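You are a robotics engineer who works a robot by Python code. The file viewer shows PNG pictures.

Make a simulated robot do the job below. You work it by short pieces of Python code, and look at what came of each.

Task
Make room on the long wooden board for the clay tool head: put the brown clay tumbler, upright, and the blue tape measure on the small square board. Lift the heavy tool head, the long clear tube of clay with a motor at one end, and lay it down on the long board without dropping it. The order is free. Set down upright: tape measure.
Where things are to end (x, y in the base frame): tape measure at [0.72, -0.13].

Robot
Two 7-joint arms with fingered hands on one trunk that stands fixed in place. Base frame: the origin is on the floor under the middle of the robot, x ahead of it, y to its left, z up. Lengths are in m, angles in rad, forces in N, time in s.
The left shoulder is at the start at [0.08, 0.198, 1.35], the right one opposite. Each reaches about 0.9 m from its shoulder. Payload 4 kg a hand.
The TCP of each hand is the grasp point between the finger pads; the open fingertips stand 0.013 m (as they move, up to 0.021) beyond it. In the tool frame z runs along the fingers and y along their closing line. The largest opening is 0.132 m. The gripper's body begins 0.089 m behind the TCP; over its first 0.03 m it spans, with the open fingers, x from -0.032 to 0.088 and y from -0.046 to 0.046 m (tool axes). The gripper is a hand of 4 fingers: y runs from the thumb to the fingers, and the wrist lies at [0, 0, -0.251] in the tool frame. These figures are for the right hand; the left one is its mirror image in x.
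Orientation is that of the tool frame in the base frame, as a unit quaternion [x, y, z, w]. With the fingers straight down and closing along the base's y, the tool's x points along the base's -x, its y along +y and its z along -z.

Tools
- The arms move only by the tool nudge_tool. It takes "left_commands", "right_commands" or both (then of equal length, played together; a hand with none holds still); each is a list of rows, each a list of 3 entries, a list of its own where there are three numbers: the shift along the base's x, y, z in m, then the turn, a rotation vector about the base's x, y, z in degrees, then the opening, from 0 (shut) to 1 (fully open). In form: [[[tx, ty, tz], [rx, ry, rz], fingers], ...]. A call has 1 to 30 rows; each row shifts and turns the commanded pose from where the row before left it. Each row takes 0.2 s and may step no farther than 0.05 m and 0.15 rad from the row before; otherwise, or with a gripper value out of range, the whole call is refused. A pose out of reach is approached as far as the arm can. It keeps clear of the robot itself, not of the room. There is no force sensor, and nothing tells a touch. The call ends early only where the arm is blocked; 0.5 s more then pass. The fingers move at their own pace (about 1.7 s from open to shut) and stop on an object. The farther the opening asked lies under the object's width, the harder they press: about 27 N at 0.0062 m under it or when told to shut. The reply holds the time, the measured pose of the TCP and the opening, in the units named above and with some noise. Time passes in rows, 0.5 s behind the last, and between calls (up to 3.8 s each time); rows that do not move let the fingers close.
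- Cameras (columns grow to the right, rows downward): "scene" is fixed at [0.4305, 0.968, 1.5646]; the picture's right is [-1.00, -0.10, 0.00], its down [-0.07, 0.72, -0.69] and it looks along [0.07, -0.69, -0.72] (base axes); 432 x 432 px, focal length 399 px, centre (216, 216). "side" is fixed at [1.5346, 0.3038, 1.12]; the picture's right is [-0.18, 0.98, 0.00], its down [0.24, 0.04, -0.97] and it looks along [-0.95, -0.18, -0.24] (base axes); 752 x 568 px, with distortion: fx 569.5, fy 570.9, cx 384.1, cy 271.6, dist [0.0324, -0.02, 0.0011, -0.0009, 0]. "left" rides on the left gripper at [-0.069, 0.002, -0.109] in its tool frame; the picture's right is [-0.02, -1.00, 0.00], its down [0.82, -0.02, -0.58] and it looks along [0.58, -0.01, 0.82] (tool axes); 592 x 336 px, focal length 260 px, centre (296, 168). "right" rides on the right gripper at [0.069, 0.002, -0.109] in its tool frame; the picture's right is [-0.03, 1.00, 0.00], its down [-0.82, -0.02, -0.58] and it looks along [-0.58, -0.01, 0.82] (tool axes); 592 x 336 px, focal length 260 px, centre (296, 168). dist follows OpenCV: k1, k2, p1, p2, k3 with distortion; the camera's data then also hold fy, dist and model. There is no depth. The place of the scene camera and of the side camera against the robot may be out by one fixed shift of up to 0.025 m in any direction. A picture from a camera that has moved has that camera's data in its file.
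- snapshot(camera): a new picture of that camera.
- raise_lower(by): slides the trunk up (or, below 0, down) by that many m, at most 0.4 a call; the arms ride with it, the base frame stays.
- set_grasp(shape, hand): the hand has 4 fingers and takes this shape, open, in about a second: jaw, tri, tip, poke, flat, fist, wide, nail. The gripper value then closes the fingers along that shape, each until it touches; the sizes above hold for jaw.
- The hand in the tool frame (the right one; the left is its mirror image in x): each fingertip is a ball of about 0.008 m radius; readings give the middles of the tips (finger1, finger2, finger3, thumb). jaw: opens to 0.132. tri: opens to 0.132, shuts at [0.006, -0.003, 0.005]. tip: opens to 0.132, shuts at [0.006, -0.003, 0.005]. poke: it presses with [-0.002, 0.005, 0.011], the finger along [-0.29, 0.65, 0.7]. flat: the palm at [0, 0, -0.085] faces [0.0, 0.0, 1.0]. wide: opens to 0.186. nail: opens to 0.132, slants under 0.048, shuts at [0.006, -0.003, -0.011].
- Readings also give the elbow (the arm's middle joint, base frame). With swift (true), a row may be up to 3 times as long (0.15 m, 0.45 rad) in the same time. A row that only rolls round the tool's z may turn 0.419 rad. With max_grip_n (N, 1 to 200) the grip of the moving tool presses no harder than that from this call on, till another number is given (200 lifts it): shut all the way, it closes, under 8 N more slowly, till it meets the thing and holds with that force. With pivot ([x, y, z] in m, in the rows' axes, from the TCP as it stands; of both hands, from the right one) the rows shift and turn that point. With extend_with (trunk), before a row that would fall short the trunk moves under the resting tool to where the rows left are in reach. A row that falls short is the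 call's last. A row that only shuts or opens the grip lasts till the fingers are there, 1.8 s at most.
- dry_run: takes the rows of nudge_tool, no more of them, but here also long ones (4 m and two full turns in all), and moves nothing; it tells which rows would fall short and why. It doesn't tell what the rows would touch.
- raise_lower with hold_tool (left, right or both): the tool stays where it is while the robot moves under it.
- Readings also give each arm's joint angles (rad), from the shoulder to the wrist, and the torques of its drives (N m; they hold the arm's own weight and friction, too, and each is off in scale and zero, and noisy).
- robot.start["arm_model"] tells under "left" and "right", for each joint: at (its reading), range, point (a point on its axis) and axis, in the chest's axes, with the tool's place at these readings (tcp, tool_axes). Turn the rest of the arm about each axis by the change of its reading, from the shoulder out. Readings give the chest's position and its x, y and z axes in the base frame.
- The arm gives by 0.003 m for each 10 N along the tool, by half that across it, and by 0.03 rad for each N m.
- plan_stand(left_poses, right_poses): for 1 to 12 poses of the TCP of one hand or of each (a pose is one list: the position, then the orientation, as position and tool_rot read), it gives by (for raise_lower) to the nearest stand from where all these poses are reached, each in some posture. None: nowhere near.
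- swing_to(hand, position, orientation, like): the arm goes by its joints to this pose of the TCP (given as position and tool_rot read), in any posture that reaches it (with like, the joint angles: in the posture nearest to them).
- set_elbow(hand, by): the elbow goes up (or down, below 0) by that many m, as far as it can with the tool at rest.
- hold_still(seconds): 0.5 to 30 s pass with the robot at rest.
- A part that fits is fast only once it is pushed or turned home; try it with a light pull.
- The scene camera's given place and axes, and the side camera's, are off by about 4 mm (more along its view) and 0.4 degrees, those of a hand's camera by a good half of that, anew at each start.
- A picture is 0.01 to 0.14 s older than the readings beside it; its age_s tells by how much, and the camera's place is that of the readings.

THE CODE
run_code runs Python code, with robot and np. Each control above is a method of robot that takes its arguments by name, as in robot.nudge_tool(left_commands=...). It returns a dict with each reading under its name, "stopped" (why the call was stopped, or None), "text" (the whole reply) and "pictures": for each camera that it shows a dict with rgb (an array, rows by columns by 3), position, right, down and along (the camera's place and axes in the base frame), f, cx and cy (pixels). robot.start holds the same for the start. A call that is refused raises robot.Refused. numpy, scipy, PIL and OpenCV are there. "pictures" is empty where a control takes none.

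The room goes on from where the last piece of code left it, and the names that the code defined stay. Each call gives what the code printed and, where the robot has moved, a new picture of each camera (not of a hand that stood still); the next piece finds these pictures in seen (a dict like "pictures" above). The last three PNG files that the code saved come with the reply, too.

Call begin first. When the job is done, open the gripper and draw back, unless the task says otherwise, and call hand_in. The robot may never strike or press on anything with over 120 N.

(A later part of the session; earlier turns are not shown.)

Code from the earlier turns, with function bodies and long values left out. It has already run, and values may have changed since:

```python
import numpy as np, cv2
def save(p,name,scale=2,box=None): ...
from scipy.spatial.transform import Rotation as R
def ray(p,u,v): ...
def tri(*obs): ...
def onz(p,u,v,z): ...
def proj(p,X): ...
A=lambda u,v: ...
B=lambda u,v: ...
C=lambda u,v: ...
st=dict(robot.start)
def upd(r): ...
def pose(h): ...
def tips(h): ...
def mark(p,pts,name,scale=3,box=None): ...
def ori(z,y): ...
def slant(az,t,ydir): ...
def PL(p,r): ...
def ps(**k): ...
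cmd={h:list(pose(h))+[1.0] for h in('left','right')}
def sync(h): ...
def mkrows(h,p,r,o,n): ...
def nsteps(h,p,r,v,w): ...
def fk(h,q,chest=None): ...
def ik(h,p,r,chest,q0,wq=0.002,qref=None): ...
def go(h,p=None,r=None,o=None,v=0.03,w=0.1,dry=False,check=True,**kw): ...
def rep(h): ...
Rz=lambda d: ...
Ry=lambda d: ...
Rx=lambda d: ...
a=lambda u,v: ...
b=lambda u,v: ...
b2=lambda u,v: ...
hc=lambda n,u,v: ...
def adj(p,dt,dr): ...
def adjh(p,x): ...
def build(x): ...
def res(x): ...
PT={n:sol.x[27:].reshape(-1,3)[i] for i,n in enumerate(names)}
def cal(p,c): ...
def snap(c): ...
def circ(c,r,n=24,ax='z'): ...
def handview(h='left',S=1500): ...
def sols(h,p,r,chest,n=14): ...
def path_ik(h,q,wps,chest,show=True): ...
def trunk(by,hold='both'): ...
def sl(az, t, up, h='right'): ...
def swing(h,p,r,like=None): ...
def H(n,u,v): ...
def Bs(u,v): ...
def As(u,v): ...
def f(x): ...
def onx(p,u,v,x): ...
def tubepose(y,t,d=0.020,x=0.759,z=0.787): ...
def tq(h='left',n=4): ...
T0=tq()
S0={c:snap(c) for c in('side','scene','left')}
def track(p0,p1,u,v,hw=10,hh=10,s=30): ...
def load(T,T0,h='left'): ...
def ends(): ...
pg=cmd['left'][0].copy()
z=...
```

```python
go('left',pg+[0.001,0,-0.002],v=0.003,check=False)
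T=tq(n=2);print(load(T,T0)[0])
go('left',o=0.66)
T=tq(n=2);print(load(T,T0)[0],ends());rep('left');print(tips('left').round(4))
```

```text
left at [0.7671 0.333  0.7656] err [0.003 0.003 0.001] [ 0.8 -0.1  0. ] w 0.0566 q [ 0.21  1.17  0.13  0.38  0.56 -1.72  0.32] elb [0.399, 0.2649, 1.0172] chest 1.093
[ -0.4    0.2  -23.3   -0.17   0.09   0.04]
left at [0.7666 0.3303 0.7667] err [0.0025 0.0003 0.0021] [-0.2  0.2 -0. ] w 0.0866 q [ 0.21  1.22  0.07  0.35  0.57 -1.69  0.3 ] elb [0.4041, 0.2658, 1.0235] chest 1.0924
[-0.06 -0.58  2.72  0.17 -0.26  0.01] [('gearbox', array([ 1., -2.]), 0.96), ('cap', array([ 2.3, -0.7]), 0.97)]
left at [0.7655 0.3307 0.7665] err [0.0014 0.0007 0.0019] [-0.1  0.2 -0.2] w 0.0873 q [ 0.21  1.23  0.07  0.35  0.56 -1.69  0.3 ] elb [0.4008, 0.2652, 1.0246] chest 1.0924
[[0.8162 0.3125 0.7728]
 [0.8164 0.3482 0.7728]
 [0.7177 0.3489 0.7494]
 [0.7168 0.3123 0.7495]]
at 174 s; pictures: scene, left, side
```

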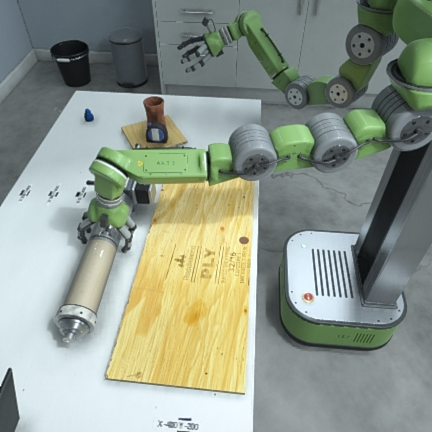

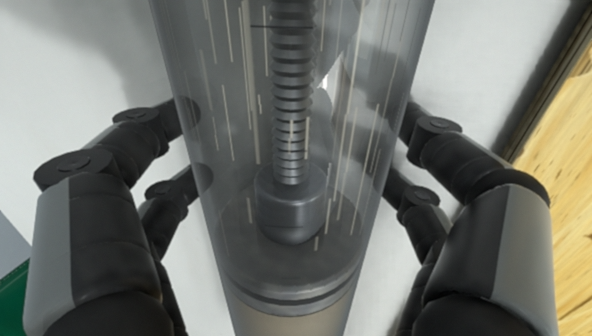

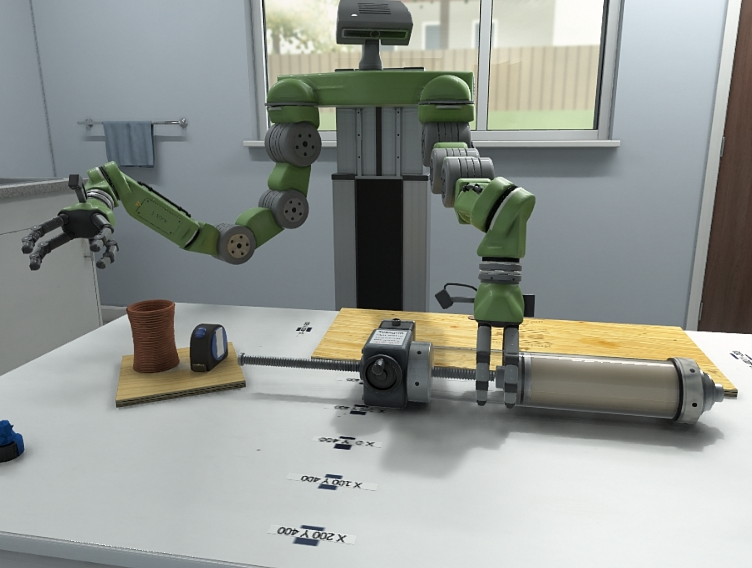

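```python
p,r=tubepose(0.33,14,0.012,x=0.762);go('left',p,r,v=0.004)
go('left',o=0.75)
p,r=tubepose(0.33,16,-0.035,x=0.762);go('left',p,r,v=0.01)
YG=0.368;TT=17
p,r=tubepose(YG,TT,-0.035,x=0.762);go('left',p,r,v=0.01)
for t in(15,16,17,18):
    p,r=tubepose(YG,t,0.018,x=0.762);print(t);go('left',p,r,dry=True)
pic=snap('left');pts=[]
for y in(0.31,0.34,0.37,0.45,0.55):pts+=list(circ([0.762,y,0.787],0.0375,24,'y'))
mark(pic,pts,'a.png',2.5)
```

```text
left at [0.7674 0.331  0.7765] err [0.0025 0.001  0.0011] [-0.2  0.1 -0. ] w 0.0884 q [ 0.21  1.22  0.1   0.35  0.58 -1.72  0.31] elb [0.4008, 0.2652, 1.0246] chest 1.0892
left at [0.7669 0.3299 0.7763] err [ 0.002  -0.0001  0.0009] [-0.3  0.  -0. ] w 0.095 q [ 0.21  1.23  0.09  0.35  0.58 -1.72  0.31] elb [0.4035, 0.2662, 1.0274] chest 1.0895
left at [0.7537 0.3311 0.822 ] err [0.0013 0.0011 0.0014] [0.2 0.2 0. ] w 0.0953 q [ 0.22  1.    0.42  0.44  0.69 -1.94  0.42] elb [0.3869, 0.2657, 1.0101] chest 1.0895
left at [0.7521 0.3694 0.822 ] err [0.0003 0.0014 0.0015] [-0.3 -0.1 -0.1] w 0.0953 q [ 0.28  1.05  0.34  0.47  0.7  -1.91  0.34] elb [0.385, 0.2842, 1.013] chest 1.0908
15
every row is in reach
left fingertips at the last pose, as now bent (base frame): [[0.825, 0.351, 0.78], [0.825, 0.387, 0.78], [0.714, 0.387, 0.751], [0.714, 0.35, 0.751]]
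16
every row is in reach
left fingertips at the last pose, as now bent (base frame): [[0.825, 0.351, 0.781], [0.825, 0.387, 0.781], [0.715, 0.387, 0.75], [0.715, 0.35, 0.751]]
17
every row is in reach
left fingertips at the last pose, as now bent (base frame): [[0.825, 0.351, 0.782], [0.825, 0.387, 0.782], [0.716, 0.387, 0.75], [0.716, 0.35, 0.75]]
18
every row is in reach
left fingertips at the last pose, as now bent (base frame): [[0.825, 0.351, 0.783], [0.825, 0.387, 0.783], [0.717, 0.387, 0.749], [0.717, 0.35, 0.749]]
at 179 s; pictures: scene, left, side, a.png
```

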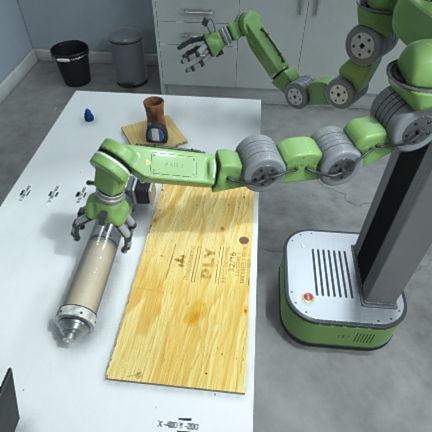

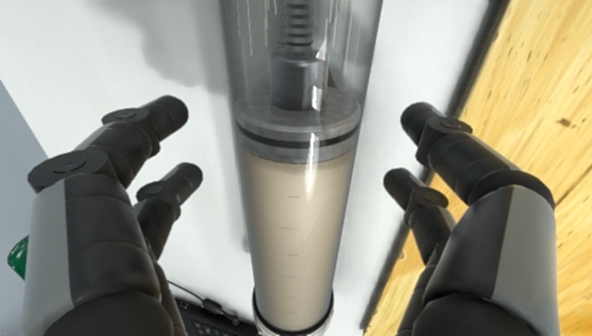

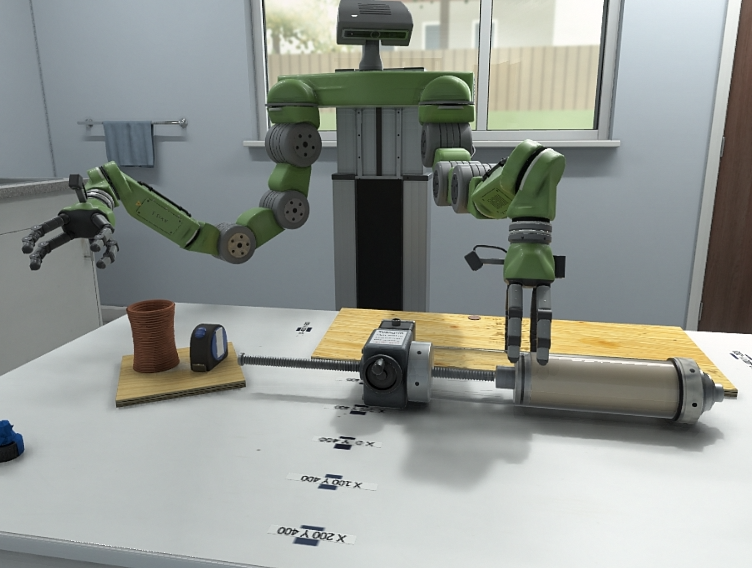

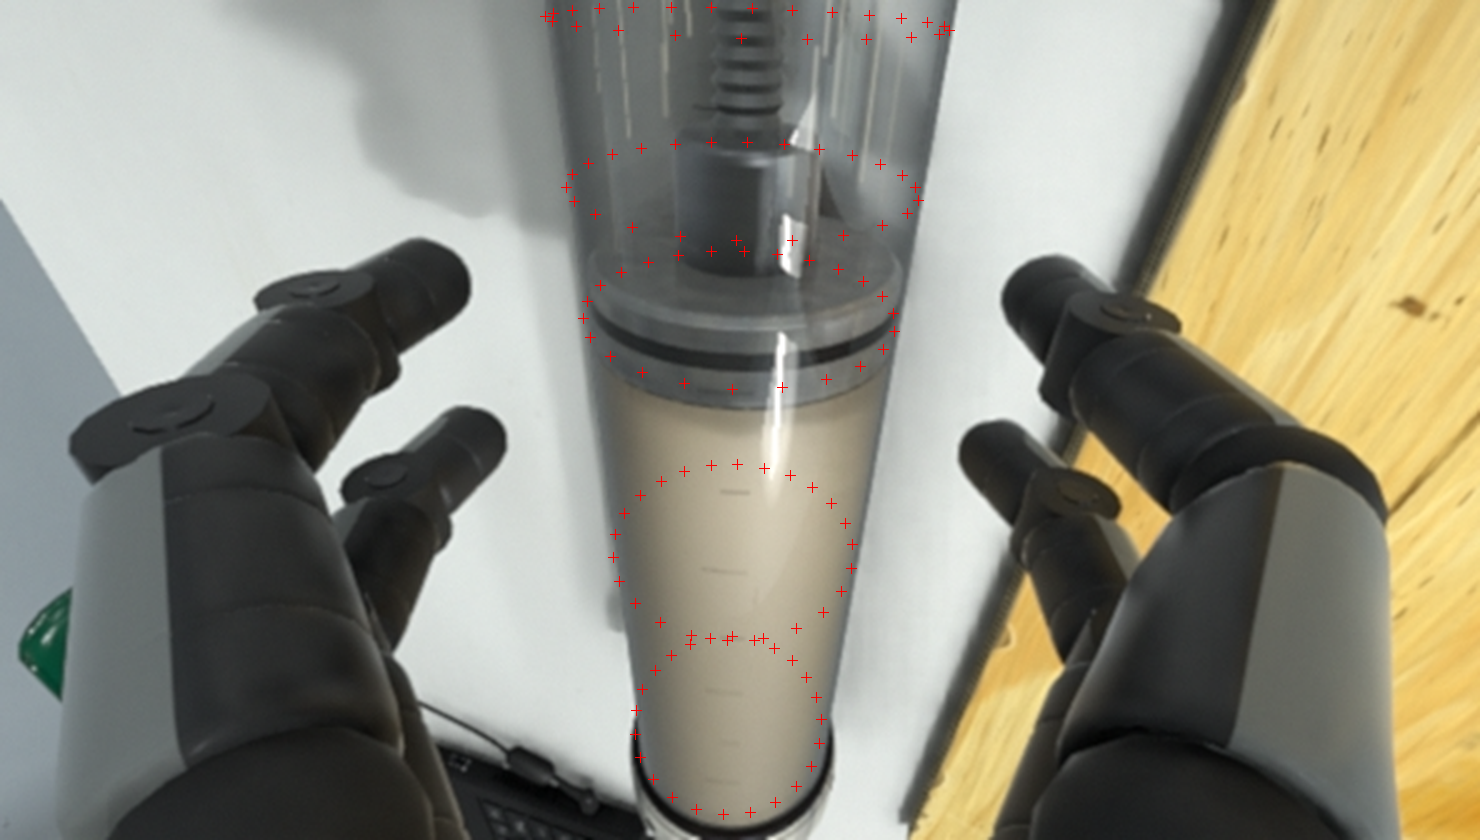

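```python
TT=16.5;XT=0.7605
p,r=tubepose(YG,TT,0.004,x=XT);go('left',p,r,v=0.008)
go('left',o=0.64)
p,r=tubepose(YG,TT,0.015,x=XT);go('left',p,r,v=0.004)
print(tips('left').round(4))
T0=tq();print(T0.round(2))
p,r=tubepose(YG,TT,0.019,x=XT);go('left',p,r,v=0.002)
print(tips('left').round(4))
go('left',o=0.0,max_grip_n=200)
T1=tq();print(T1.round(2),load(T1,T0)[0],st['left_width'],st['left_fingertips']);rep('left')
print(tips('left').round(4))
S0={c:snap(c) for c in('side','scene','left')}
pg=cmd['left'][0].copy()
```

```text
left at [0.7616 0.3691 0.785 ] err [-0.      0.0011  0.0018] [-0.2 -0.2 -0.2] w 0.0953 q [ 0.28  1.14  0.18  0.41  0.62 -1.74  0.26] elb [0.3919, 0.2851, 1.0123] chest 1.0908
left at [0.7615 0.3692 0.785 ] err [-0.0001  0.0012  0.0018] [-0.2 -0.2 -0.2] w 0.0818 q [ 0.28  1.14  0.18  0.42  0.62 -1.74  0.26] elb [0.3919, 0.2851, 1.0123] chest 1.0908
left at [0.7664 0.3695 0.7725] err [ 0.0016  0.0015 -0.0001] [-0.3  0.1 -0.1] w 0.0846 q [ 0.28  1.22  0.08  0.37  0.59 -1.66  0.22] elb [0.394, 0.2879, 1.0225] chest 1.0908
[[0.8167 0.351  0.7826]
 [0.8151 0.387  0.7824]
 [0.7187 0.387  0.7531]
 [0.7188 0.3509 0.7537]]
[ 1.34 21.36 13.35  6.72  0.12  0.2  -0.1 ]
left at [0.7679 0.3688 0.7704] err [0.002  0.0008 0.0016] [-0.2 -0.  -0. ] w 0.0846 q [ 0.27  1.24  0.05  0.36  0.58 -1.64  0.21] elb [0.3989, 0.2857, 1.0268] chest 1.0908
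[[0.8182 0.3504 0.7806]
 [0.8166 0.3864 0.7804]
 [0.7202 0.3862 0.751 ]
 [0.7203 0.3501 0.7515]]
left at [0.767  0.3682 0.7684] err [ 0.0011  0.0002 -0.0004] [-0.3  0.1 -0.2] w 0.0602 q [ 0.27  1.23  0.05  0.36  0.58 -1.64  0.21] elb [0.3968, 0.2846, 1.0215] chest 1.0907
[ 1.44 25.53 16.62  9.04  0.16  0.92 -0.06] [-0.45 -0.14 -4.93 -0.16  0.43 -0.1 ] 0.0589 [[-0.0178, 0.0363, 0.0055], [0.0183, 0.0349, 0.0048], [0.018, -0.0371, 0.0047], [-0.0188, -0.0385, 0.0039]]
left at [0.7671 0.3683 0.768 ] err [ 0.0012  0.0003 -0.0008] [-0.4 -0.2 -0.3] w 0.0589 q [ 0.28  1.22  0.06  0.37  0.58 -1.64  0.21] elb [0.3978, 0.2851, 1.0232] chest 1.0908
[[0.8034 0.3503 0.7733]
 [0.802  0.3865 0.7733]
 [0.733  0.3864 0.7527]
 [0.7312 0.3496 0.7533]]
at 189 s; pictures: scene, left, side
```

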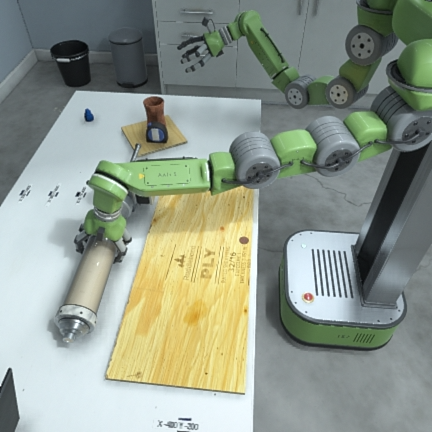

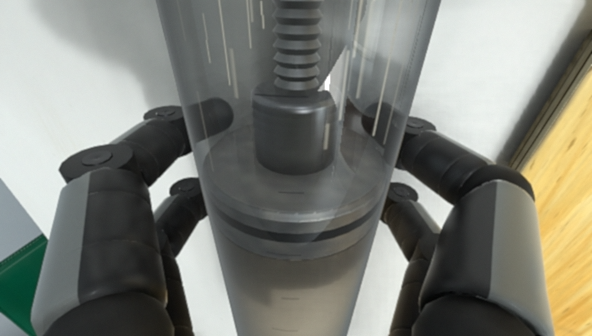

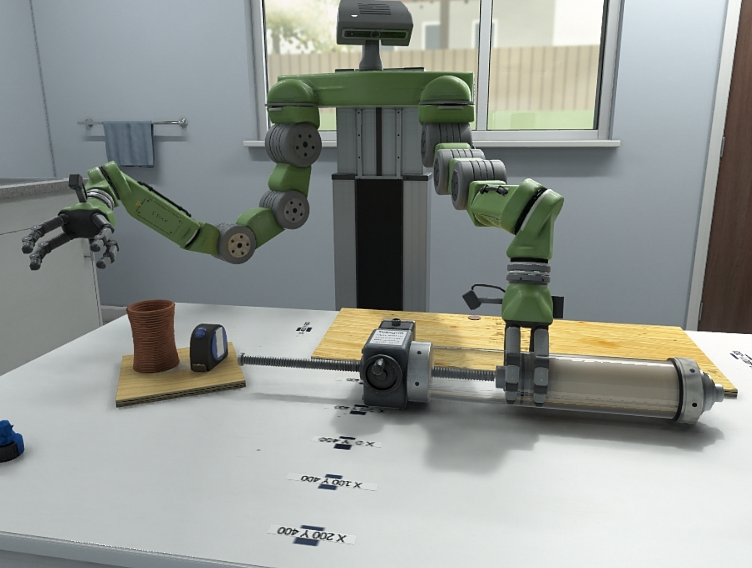

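```python
for dz in(0.006,0.012,0.016,0.019,0.022):
    go('left',pg+[-0.001,0,dz],v=0.002)
    T=tq(n=2);w,_=load(T,T0);e=ends();print('  ',T.round(2),w,st['left_width'],e)
    if st['left_width']>0.065 or w[2]<-44 or max(e[0][1][1],e[1][1][1])>10:break
save(snap('side'),'b.png',3,(220,280,752,440))
```

```text
left at [0.7671 0.3683 0.7683] err [ 0.0022  0.0003 -0.0065] [-0.3 -0.1 -0.3] w 0.0592 q [ 0.28  1.2   0.09  0.38  0.59 -1.66  0.22] elb [0.3973, 0.2868, 1.0174] chest 1.092
   [ 2.59 32.44 21.94 12.4  -0.09  1.15 -0.05] [ -0.25  -1.74 -14.94  -0.17   0.15  -0.11] 0.0592 [('gearbox', array([ 0., -0.]), 1.0), ('cap', array([ 0., -0.]), 1.0)]
left at [0.7672 0.3684 0.7686] err [ 0.0023  0.0004 -0.0122] [-0.5 -0.  -0.3] w 0.0593 q [ 0.28  1.18  0.11  0.38  0.6  -1.67  0.22] elb [0.3956, 0.2881, 1.0186] chest 1.092
   [ 3.1  38.16 26.58 15.4  -0.06  1.42 -0.04] [  0.13  -2.39 -23.65  -0.1   -0.01  -0.1 ] 0.0594 [('gearbox', array([ 0., -0.]), 1.0), ('cap', array([ 0., -0.]), 1.0)]
left at [0.7674 0.3684 0.7688] err [ 0.0025  0.0004 -0.016 ] [-0.4  0.1 -0.3] w 0.0596 q [ 0.28  1.18  0.12  0.38  0.6  -1.68  0.23] elb [0.3929, 0.2853, 1.0154] chest 1.0925
   [ 3.28 40.72 28.86 16.81 -0.04  1.54 -0.02] [  0.48  -2.55 -27.84  -0.08  -0.06  -0.11] 0.0596 [('gearbox', array([ 0., -0.]), 0.99), ('cap', array([ 0., -0.]), 0.99)]
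left at [0.7679 0.3688 0.7682] err [ 0.003   0.0008 -0.0196] [-0.4  0.3 -0.4] w 0.0596 q [ 0.28  1.18  0.12  0.38  0.6  -1.68  0.23] elb [0.3926, 0.2854, 1.0176] chest 1.0916
   [ 1.15 48.02 34.12 20.22  0.92  2.34 -0.02] [ -0.9    0.11 -37.82   0.08  -0.28  -0.06] 0.0597 [('gearbox', array([ 2.3, -0.7]), 0.96), ('cap', array([ 2.6, -0.3]), 0.98)]
left at [0.769  0.3691 0.7708] err [ 0.0041  0.0011 -0.02  ] [-0.6  0.2 -0.3] w 0.0597 q [ 0.28  1.18  0.13  0.38  0.61 -1.7   0.24] elb [0.3936, 0.2878, 1.0206] chest 1.0916
   [ 1.49 48.67 35.11 20.74  0.74  2.24 -0.11] [ -0.17  -0.25 -39.37  -0.05  -0.22  -0.01] 0.0597 [('gearbox', array([2. , 2.6]), 0.97), ('cap', array([ 2.3, -0.3]), 0.98)]
at 198 s; pictures: scene, left, side, b.png
```

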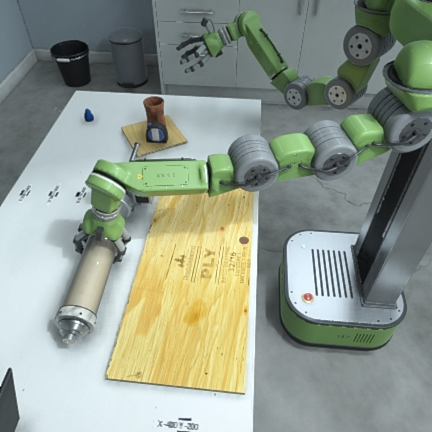

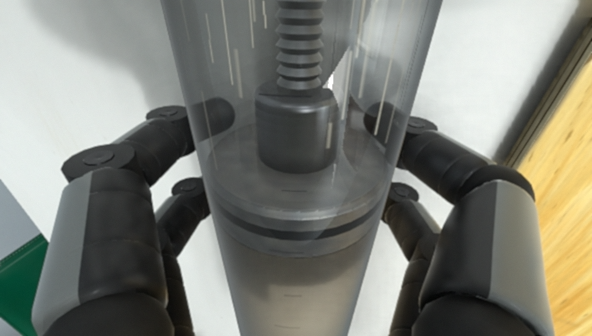

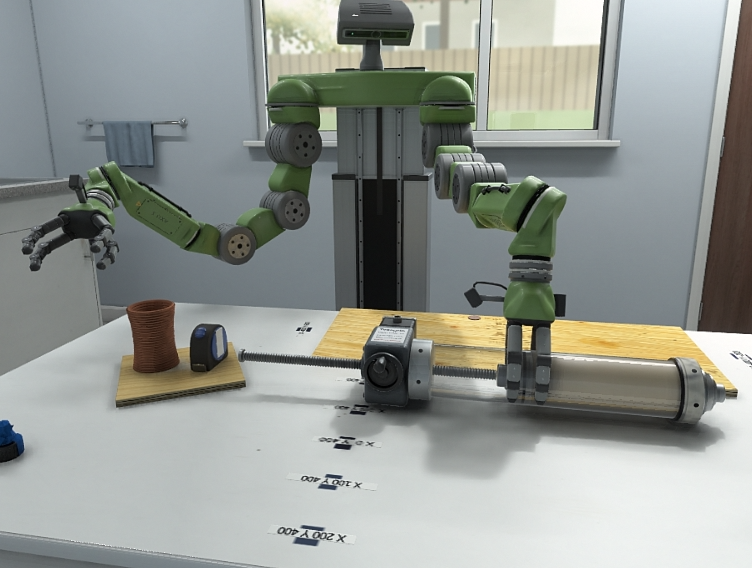

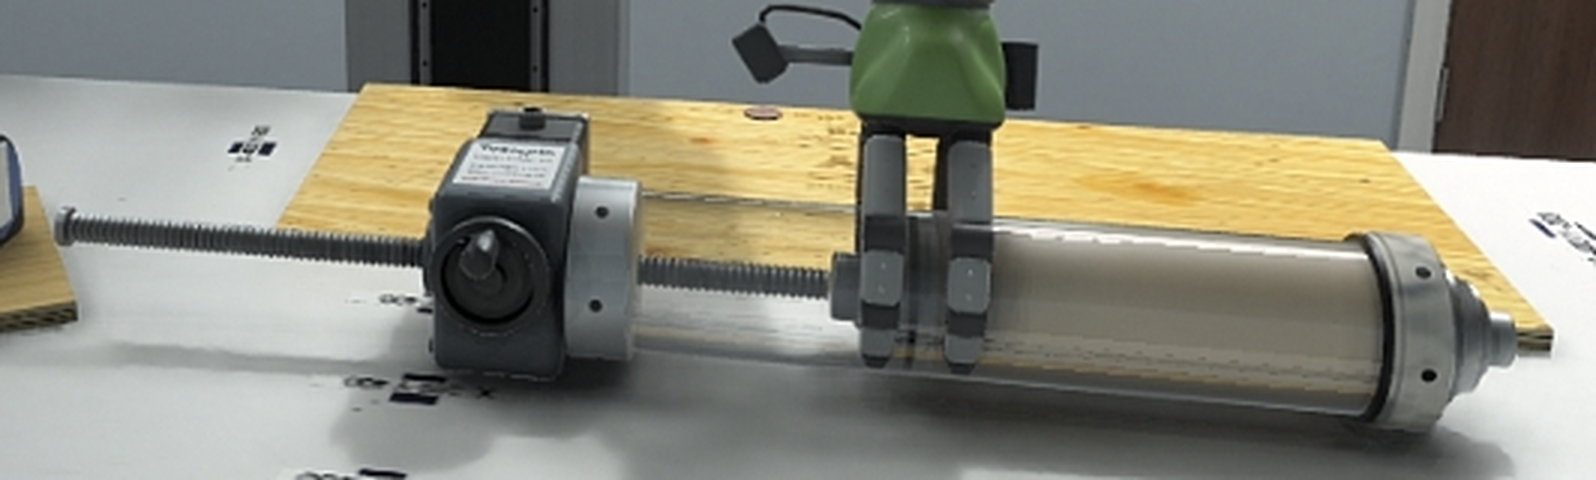

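```python
for dz in(0.0245,0.027):
    go('left',pg+[-0.002,0,dz],v=0.0015)
    T=tq(n=2);w,_=load(T,T0);e=ends();rep('left');print('  ',T.round(2),w,st['left_width'],e)
    if st['left_width']>0.065 or w[2]<-42 or max(e[0][1][1],e[1][1][1])>10:break
save(snap('side'),'b.png',3,(220,280,752,440))
```

```text
left at [0.7667 0.3702 0.7726] err [ 0.0028  0.0022 -0.0207] [-1.   0.4 -0.2] w 0.0597 q [ 0.28  1.15  0.16  0.39  0.62 -1.72  0.25] elb [0.3911, 0.2884, 1.0163] chest 1.0916
left at [0.7666 0.37   0.7729] err [ 0.0027  0.002  -0.0204] [-0.8  0.4 -0.1] w 0.0597 q [ 0.28  1.15  0.16  0.39  0.62 -1.72  0.25] elb [0.3947, 0.2869, 1.018] chest 1.0916
   [ 1.21 48.94 35.23 20.88  0.76  2.26 -0.16] [ -0.38   0.06 -39.68  -0.13  -0.25   0.02] 0.0597 [('gearbox', array([2.6, 6.9]), 0.97), ('cap', array([2. , 0.7]), 0.96)]
left at [0.7663 0.3682 0.7763] err [ 0.0024  0.0002 -0.0195] [-0.9  0.5 -0.1] w 0.0597 q [ 0.28  1.14  0.18  0.39  0.62 -1.73  0.25] elb [0.3946, 0.2869, 1.0141] chest 1.0916
left at [0.7664 0.3683 0.7762] err [ 0.0025  0.0003 -0.0196] [-0.9  0.5 -0.1] w 0.0597 q [ 0.28  1.14  0.18  0.39  0.62 -1.73  0.25] elb [0.3946, 0.2869, 1.0141] chest 1.0916
   [ 1.36 49.1  35.47 20.92  0.74  2.24 -0.18] [ -0.31  -0.16 -39.98  -0.14  -0.25   0.04] 0.0597 [('gearbox', array([ 2.3, 10.9]), 0.97), ('cap', array([1.3, 1. ]), 0.94)]
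at 201 s; pictures: scene, left, side, b.png
```

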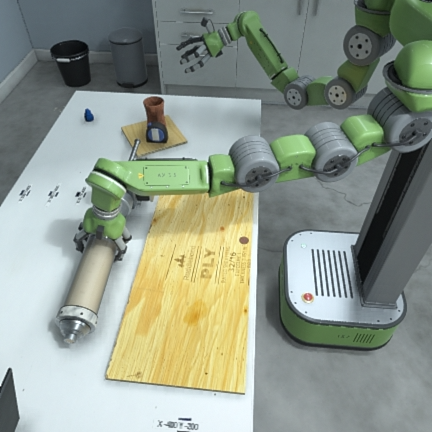

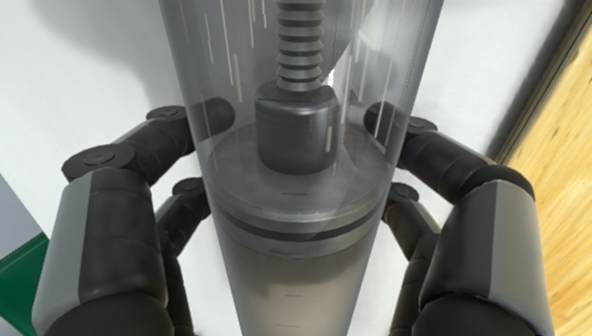

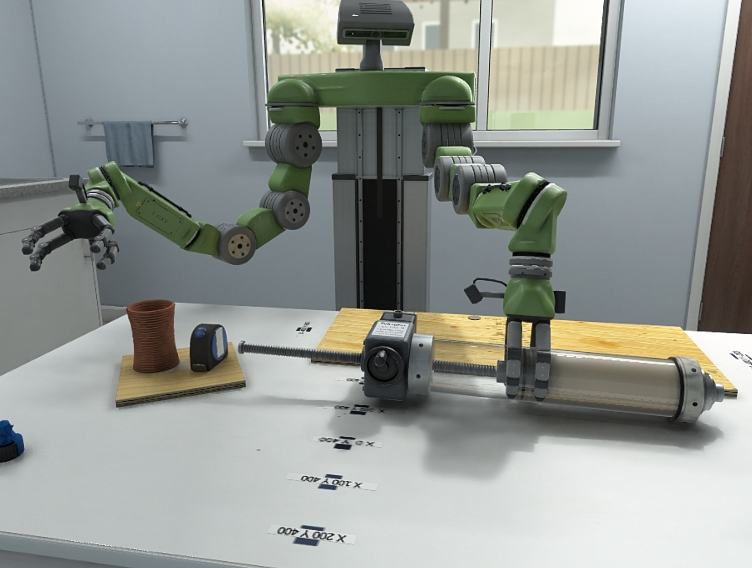

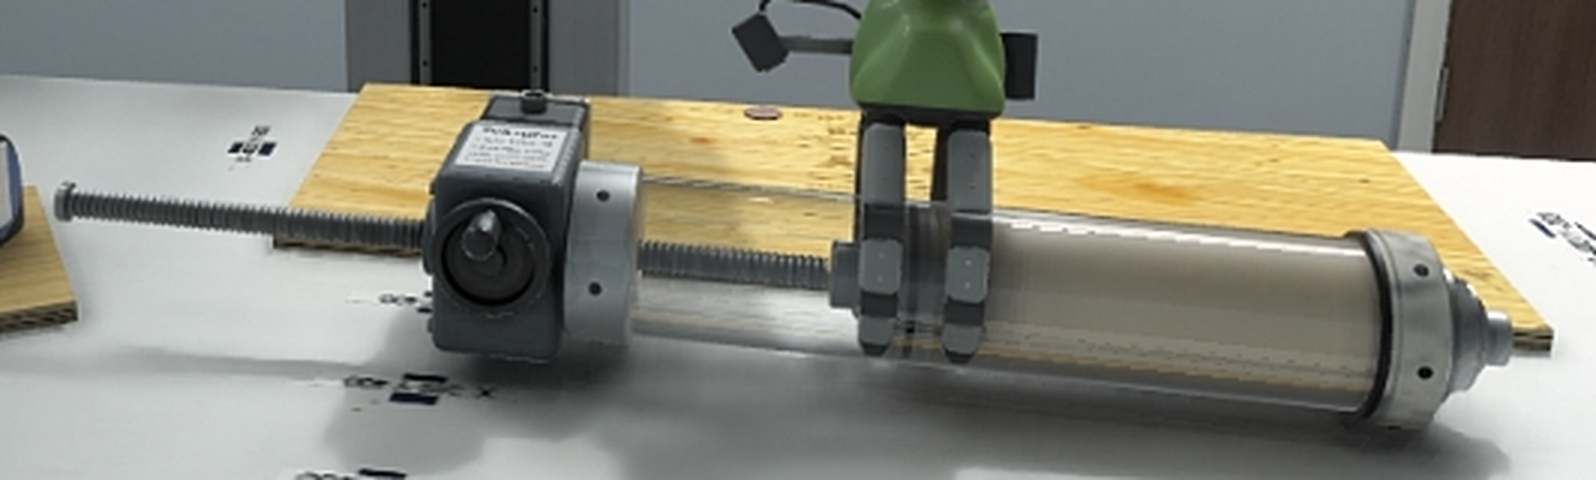

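```python
for dz in(0.031,):
    go('left',pg+[-0.002,0,dz],v=0.0015)
    T=tq(n=3);w,_=load(T,T0);e=ends();rep('left');print('  ',T.round(2),w,st['left_width'],e)
save(snap('side'),'b.png',3,(220,280,752,440))
```

```text
left at [0.7668 0.3707 0.7783] err [ 0.0029  0.0027 -0.0215] [-1.   0.5 -0.2] w 0.0597 q [ 0.28  1.15  0.18  0.39  0.63 -1.74  0.26] elb [0.3945, 0.2852, 1.017] chest 1.0916
left at [0.7669 0.3707 0.7783] err [ 0.003   0.0027 -0.0215] [-1.   0.5 -0.2] w 0.0597 q [ 0.28  1.15  0.18  0.39  0.63 -1.74  0.26] elb [0.3945, 0.2852, 1.017] chest 1.0916
   [ 1.33 49.2  35.57 21.08  0.73  2.23 -0.18] [ -0.14  -0.06 -40.26  -0.18  -0.21   0.03] 0.0597 [('gearbox', array([ 3. , 14.1]), 0.95), ('cap', array([2.6, 3.6]), 0.92)]
at 204 s; pictures: scene, left, side, b.png
```

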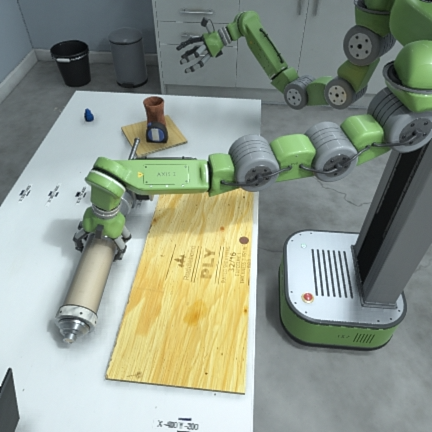

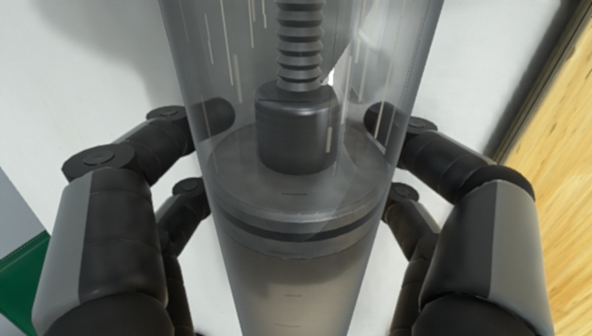

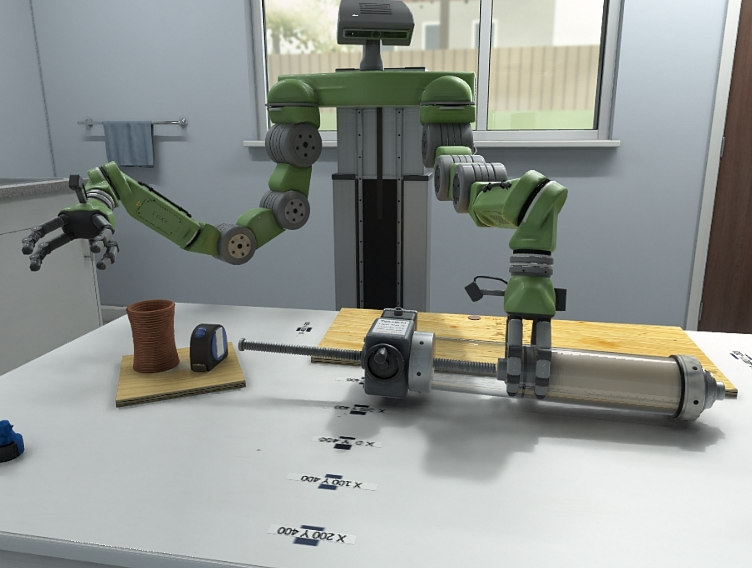

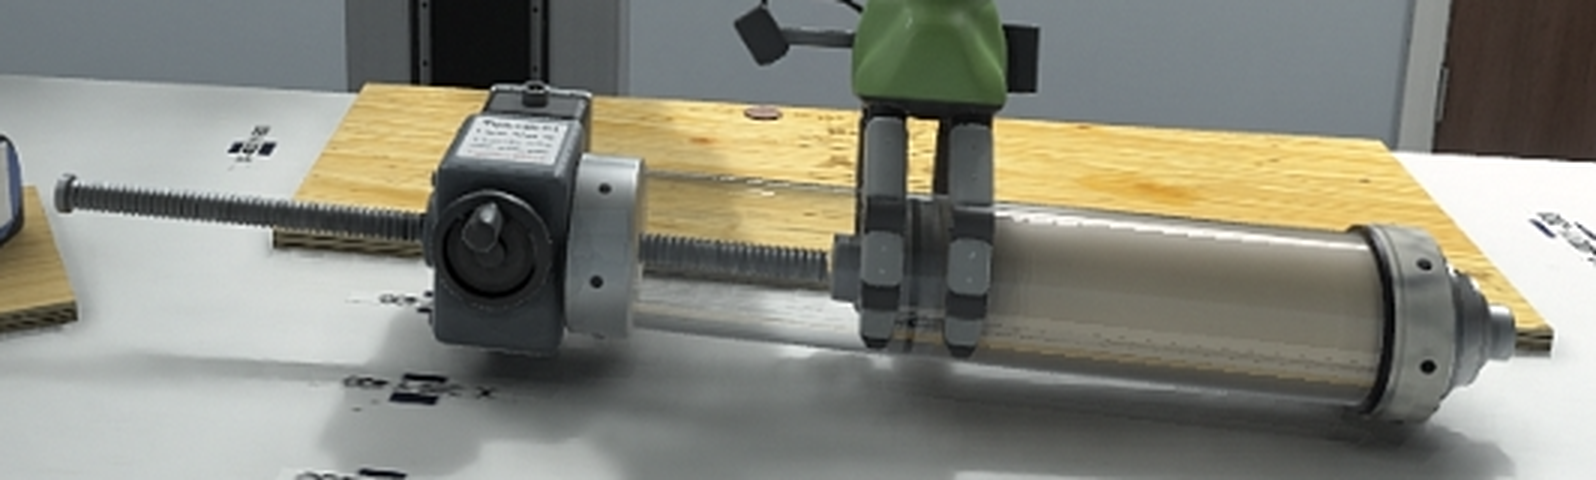

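```python
rC=cmd['left'][1]
wp=[([0.764,0.368,0.84],rC),([0.70,0.40,0.84],rC),([0.62,0.434,0.84],rC),([0.545,0.434,0.84],rC),([0.545,0.434,0.779],rC)]
for ch in(1.09,1.15):
    print(ch);path_ik('left',st['left_joint angles'],wp,ch)
p0=cmd['left'][0];rows=[]
for p,_ in wp:
    p=np.array(p)+[0,0,0.015];rows.append([(p-p0).tolist(),[0,0,0],0.0]);p0=p
print(robot.dry_run(left_commands=rows)['text'])
```

```text
1.09
0 [0.764 0.368 0.84 ] q [ 0.27  1.23  0.22  0.35  0.65 -1.83  0.31] emax 0.0 elb [0.4  0.29 1.05]
1 [0.7  0.4  0.84] q [ 0.35  0.79  0.67  0.53  0.83 -2.13  0.41] emax 0.0 elb [0.35 0.3  0.99]
2 [0.62  0.434 0.84 ] q [ 0.47  0.45  1.    0.67  1.01 -2.35  0.46] emax 0.0 elb [0.3  0.31 0.95]
3 [0.545 0.434 0.84 ] q [ 0.54  0.11  1.3   0.78  1.16 -2.53  0.54] emax 0.0 elb [0.24 0.3  0.93]
4 [0.545 0.434 0.779] q [ 0.54  0.05  1.15  0.91  1.04 -2.36  0.4 ] emax 0.0 elb [0.23 0.29 0.89]
1.15
0 [0.764 0.368 0.84 ] q [ 0.27  1.19  0.12  0.37  0.59 -1.69  0.24] emax 0.0 elb [0.4  0.29 1.08]
1 [0.7  0.4  0.84] q [ 0.35  0.74  0.54  0.63  0.77 -2.01  0.34] emax 0.0 elb [0.35 0.3  1.01]
2 [0.62  0.434 0.84 ] q [ 0.47  0.4   0.82  0.82  0.93 -2.24  0.38] emax 0.0 elb [0.29 0.3  0.97]
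3 [0.545 0.434 0.84 ] q [ 0.54  0.08  1.07  0.99  1.08 -2.42  0.45] emax 0.0 elb [0.24 0.29 0.95]
4 [0.545 0.434 0.779] q [ 0.54  0.06  0.91  1.06  0.94 -2.23  0.3 ] emax 0.0 elb [0.23 0.28 0.92]
every row is in reach
left fingertips at the last pose, as now bent (base frame): [[0.581, 0.417, 0.8], [0.582, 0.453, 0.8], [0.511, 0.453, 0.778], [0.51, 0.416, 0.78]]
at 204 s; pictures: scene, side
```

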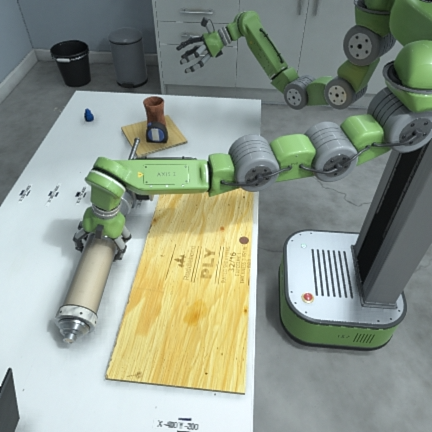

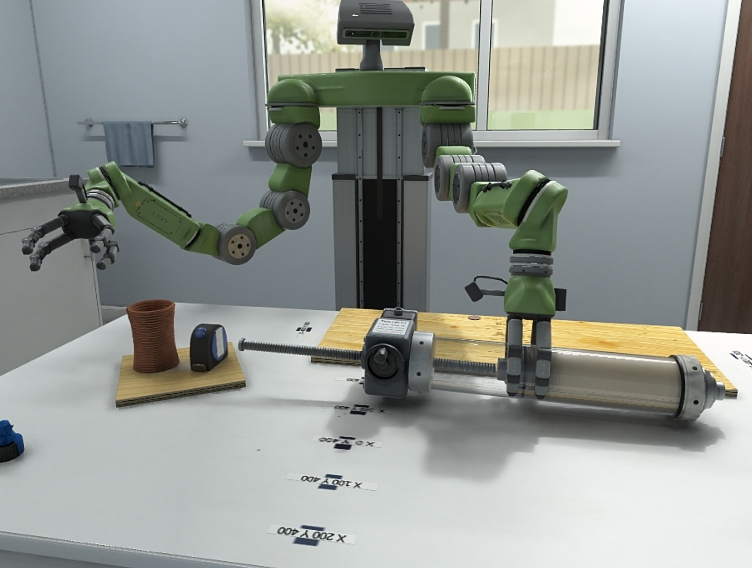

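```python
def smooth(h,d,n,rot=(0,0,0)):
    s=0.5-0.5*np.cos(np.linspace(0,np.pi,n+1));ds=np.diff(s);d=np.array(d,float);rot=np.array(rot,float)
    rows=[[(d*k).tolist(),(rot*k).tolist(),float(cmd[h][2])] for k in ds]
    t=robot.dry_run(**{h+'_commands':rows})['text']
    if 'would fall short' in t: raise RuntimeError(t)
    res=upd(robot.nudge_tool(**{h+'_commands':rows}))
    if res.get('stopped') or 'out of reach' in res['text']:
        print(res['text']);raise RuntimeError('short')
    cmd[h][0]=cmd[h][0]+d;cmd[h][1]=R.from_rotvec(np.radians(rot))*cmd[h][1];rep(h)
def inhand(): 
    p=snap('left');return track(S0['left'],p,296,225,60,40,25)
print(inhand())
smooth('left',[-0.003,0.003,0.035],16)
T=tq(n=2);rep('left');print(load(T,T0)[0],st['left_width'],st['left_fingertips'],inhand())
save(snap('side'),'b.png',3,(220,260,752,440))
```

```text
(array([ 1.5 , -0.25]), 0.98)
left at [0.7636 0.3733 0.8263] err [ 0.0027  0.0023 -0.0085] [-0.5  1.  -0.2] w 0.0598 q [ 0.28  1.18  0.21  0.45  0.7  -1.92  0.35] elb [0.3941, 0.2883, 1.0278] chest 1.0869
left at [0.7637 0.3733 0.8264] err [ 0.0028  0.0023 -0.0084] [-0.5  1.  -0.2] w 0.0598 q [ 0.28  1.18  0.21  0.45  0.7  -1.92  0.35] elb [0.3941, 0.2883, 1.0278] chest 1.0869
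[ -0.44  -0.24 -40.39  -0.16  -0.33   0.04] 0.0598 [[-0.0186, 0.035, 0.0055], [0.0177, 0.0338, 0.0049], [0.018, -0.0387, 0.0055], [-0.0198, -0.0403, 0.0037]] (array([2.5, 0.5]), 0.96)
at 208 s; pictures: scene, left, side, b.png
```

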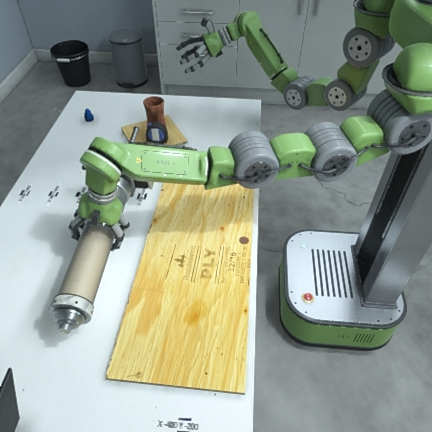

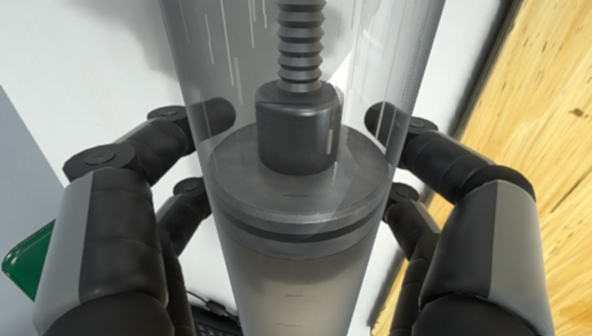

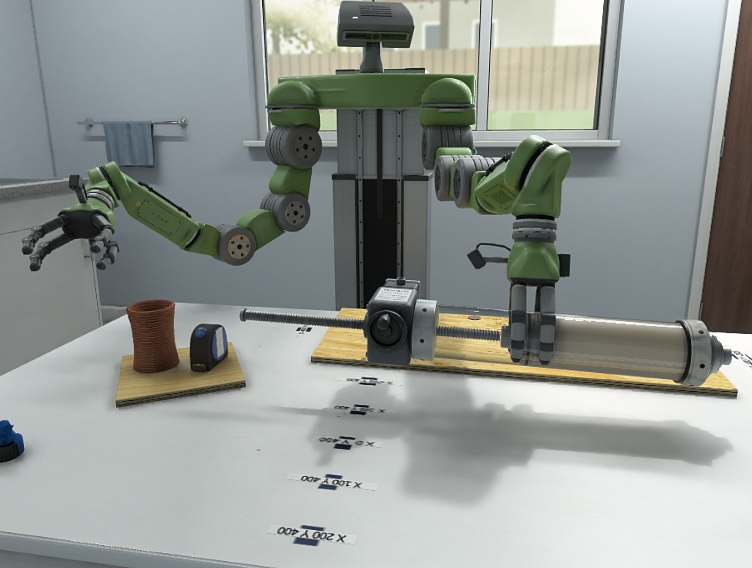

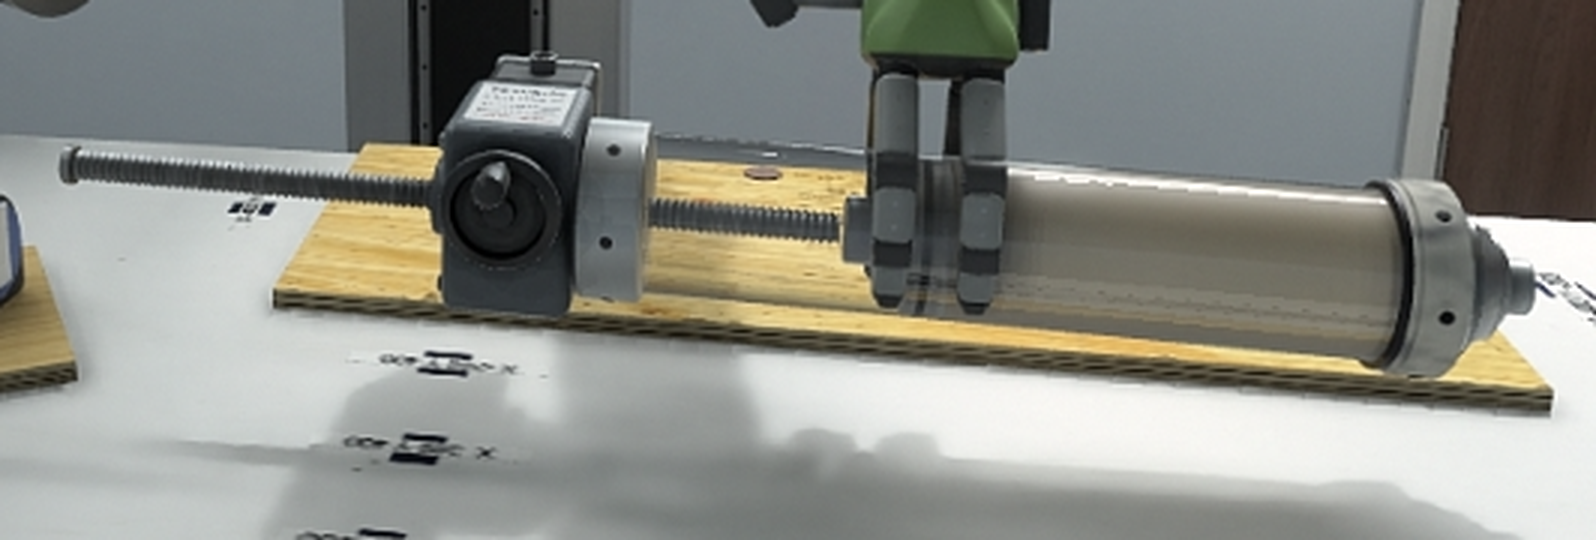

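```python
smooth('left',[-0.11,0.045,0.008],24)
T=tq(n=1);rep('left');print(T,st['left_width'],st['left_fingertips'],inhand())
```

```text
left at [0.6515 0.4164 0.8367] err [ 0.0006  0.0004 -0.0061] [-0.5  0.5 -0.2] w 0.0594 q [ 0.42  0.6   0.74  0.81  1.06 -2.43  0.57] elb [0.3234, 0.3049, 0.944] chest 1.0858
left at [0.6515 0.4165 0.8367] err [ 0.0006  0.0005 -0.0061] [-0.5  0.5 -0.2] w 0.0594 q [ 0.42  0.6   0.74  0.81  1.06 -2.43  0.57] elb [0.3234, 0.3049, 0.944] chest 1.0858
[ 1.17 41.56 33.47 19.25  0.78  1.83 -0.16] 0.0594 [[-0.0186, 0.035, 0.0055], [0.0177, 0.0338, 0.0049], [0.018, -0.0387, 0.0055], [-0.0198, -0.0403, 0.0037]] (array([1.5, 2.5]), 0.94)
at 214 s; pictures: scene, left, side
```

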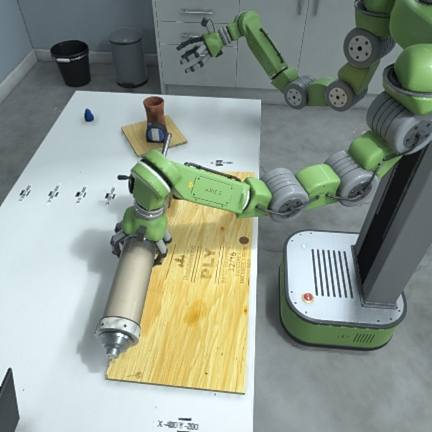

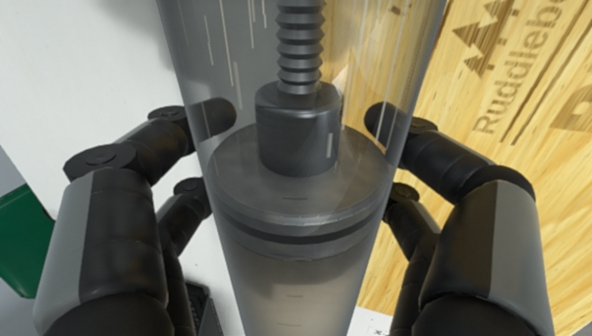

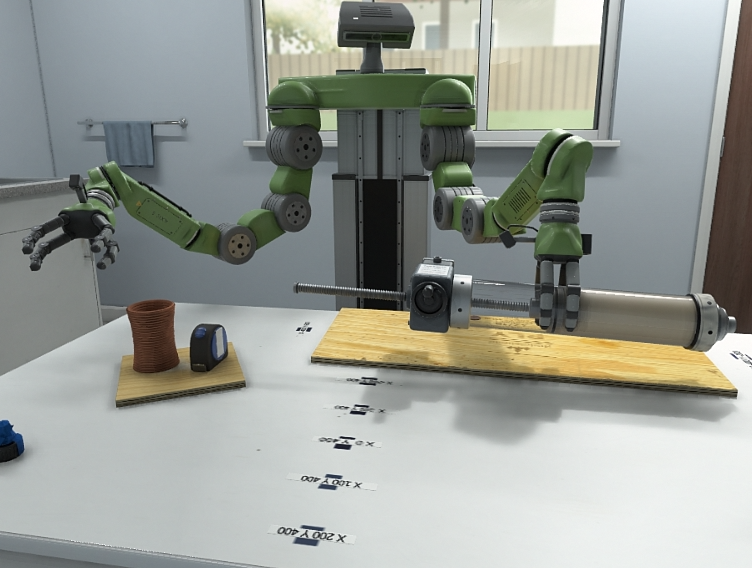

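```python
smooth('left',[-0.105,0.016,-0.02],24)
TC=tq(n=3);rep('left');print(TC,st['left_width'],st['left_fingertips'],inhand())
s1=snap('scene');s2=snap('side')
mark(s1,[PT[k] for k in('Lnr','Lfr','Lnl','Lfl','coin')],'a.png',4,(80,130,290,410));save(s2,'b.png',3,(280,240,752,420))
```

```text
left at [0.5463 0.4332 0.8171] err [ 0.0004  0.0012 -0.0057] [-0.5  0.6 -0.1] w 0.0592 q [ 0.54  0.15  1.05  1.04  1.28 -2.66  0.66] elb [0.2457, 0.297, 0.9031] chest 1.0921
left at [0.5471 0.4335 0.8182] err [ 0.0012  0.0015 -0.0046] [-0.5  0.7 -0.3] w 0.0592 q [ 0.54  0.16  1.05  1.04  1.29 -2.67  0.66] elb [0.2472, 0.2989, 0.9016] chest 1.0921
[ 1.37       33.81       32.39333333 18.17666667  0.97        1.70333333 -0.19      ] 0.0592 [[-0.0186, 0.035, 0.0055], [0.0177, 0.0338, 0.0049], [0.018, -0.0387, 0.0055], [-0.0198, -0.0403, 0.0037]] (array([-0.75,  4.25]), 0.89)
at 221 s; pictures: scene, left, side, a.png, b.png
```

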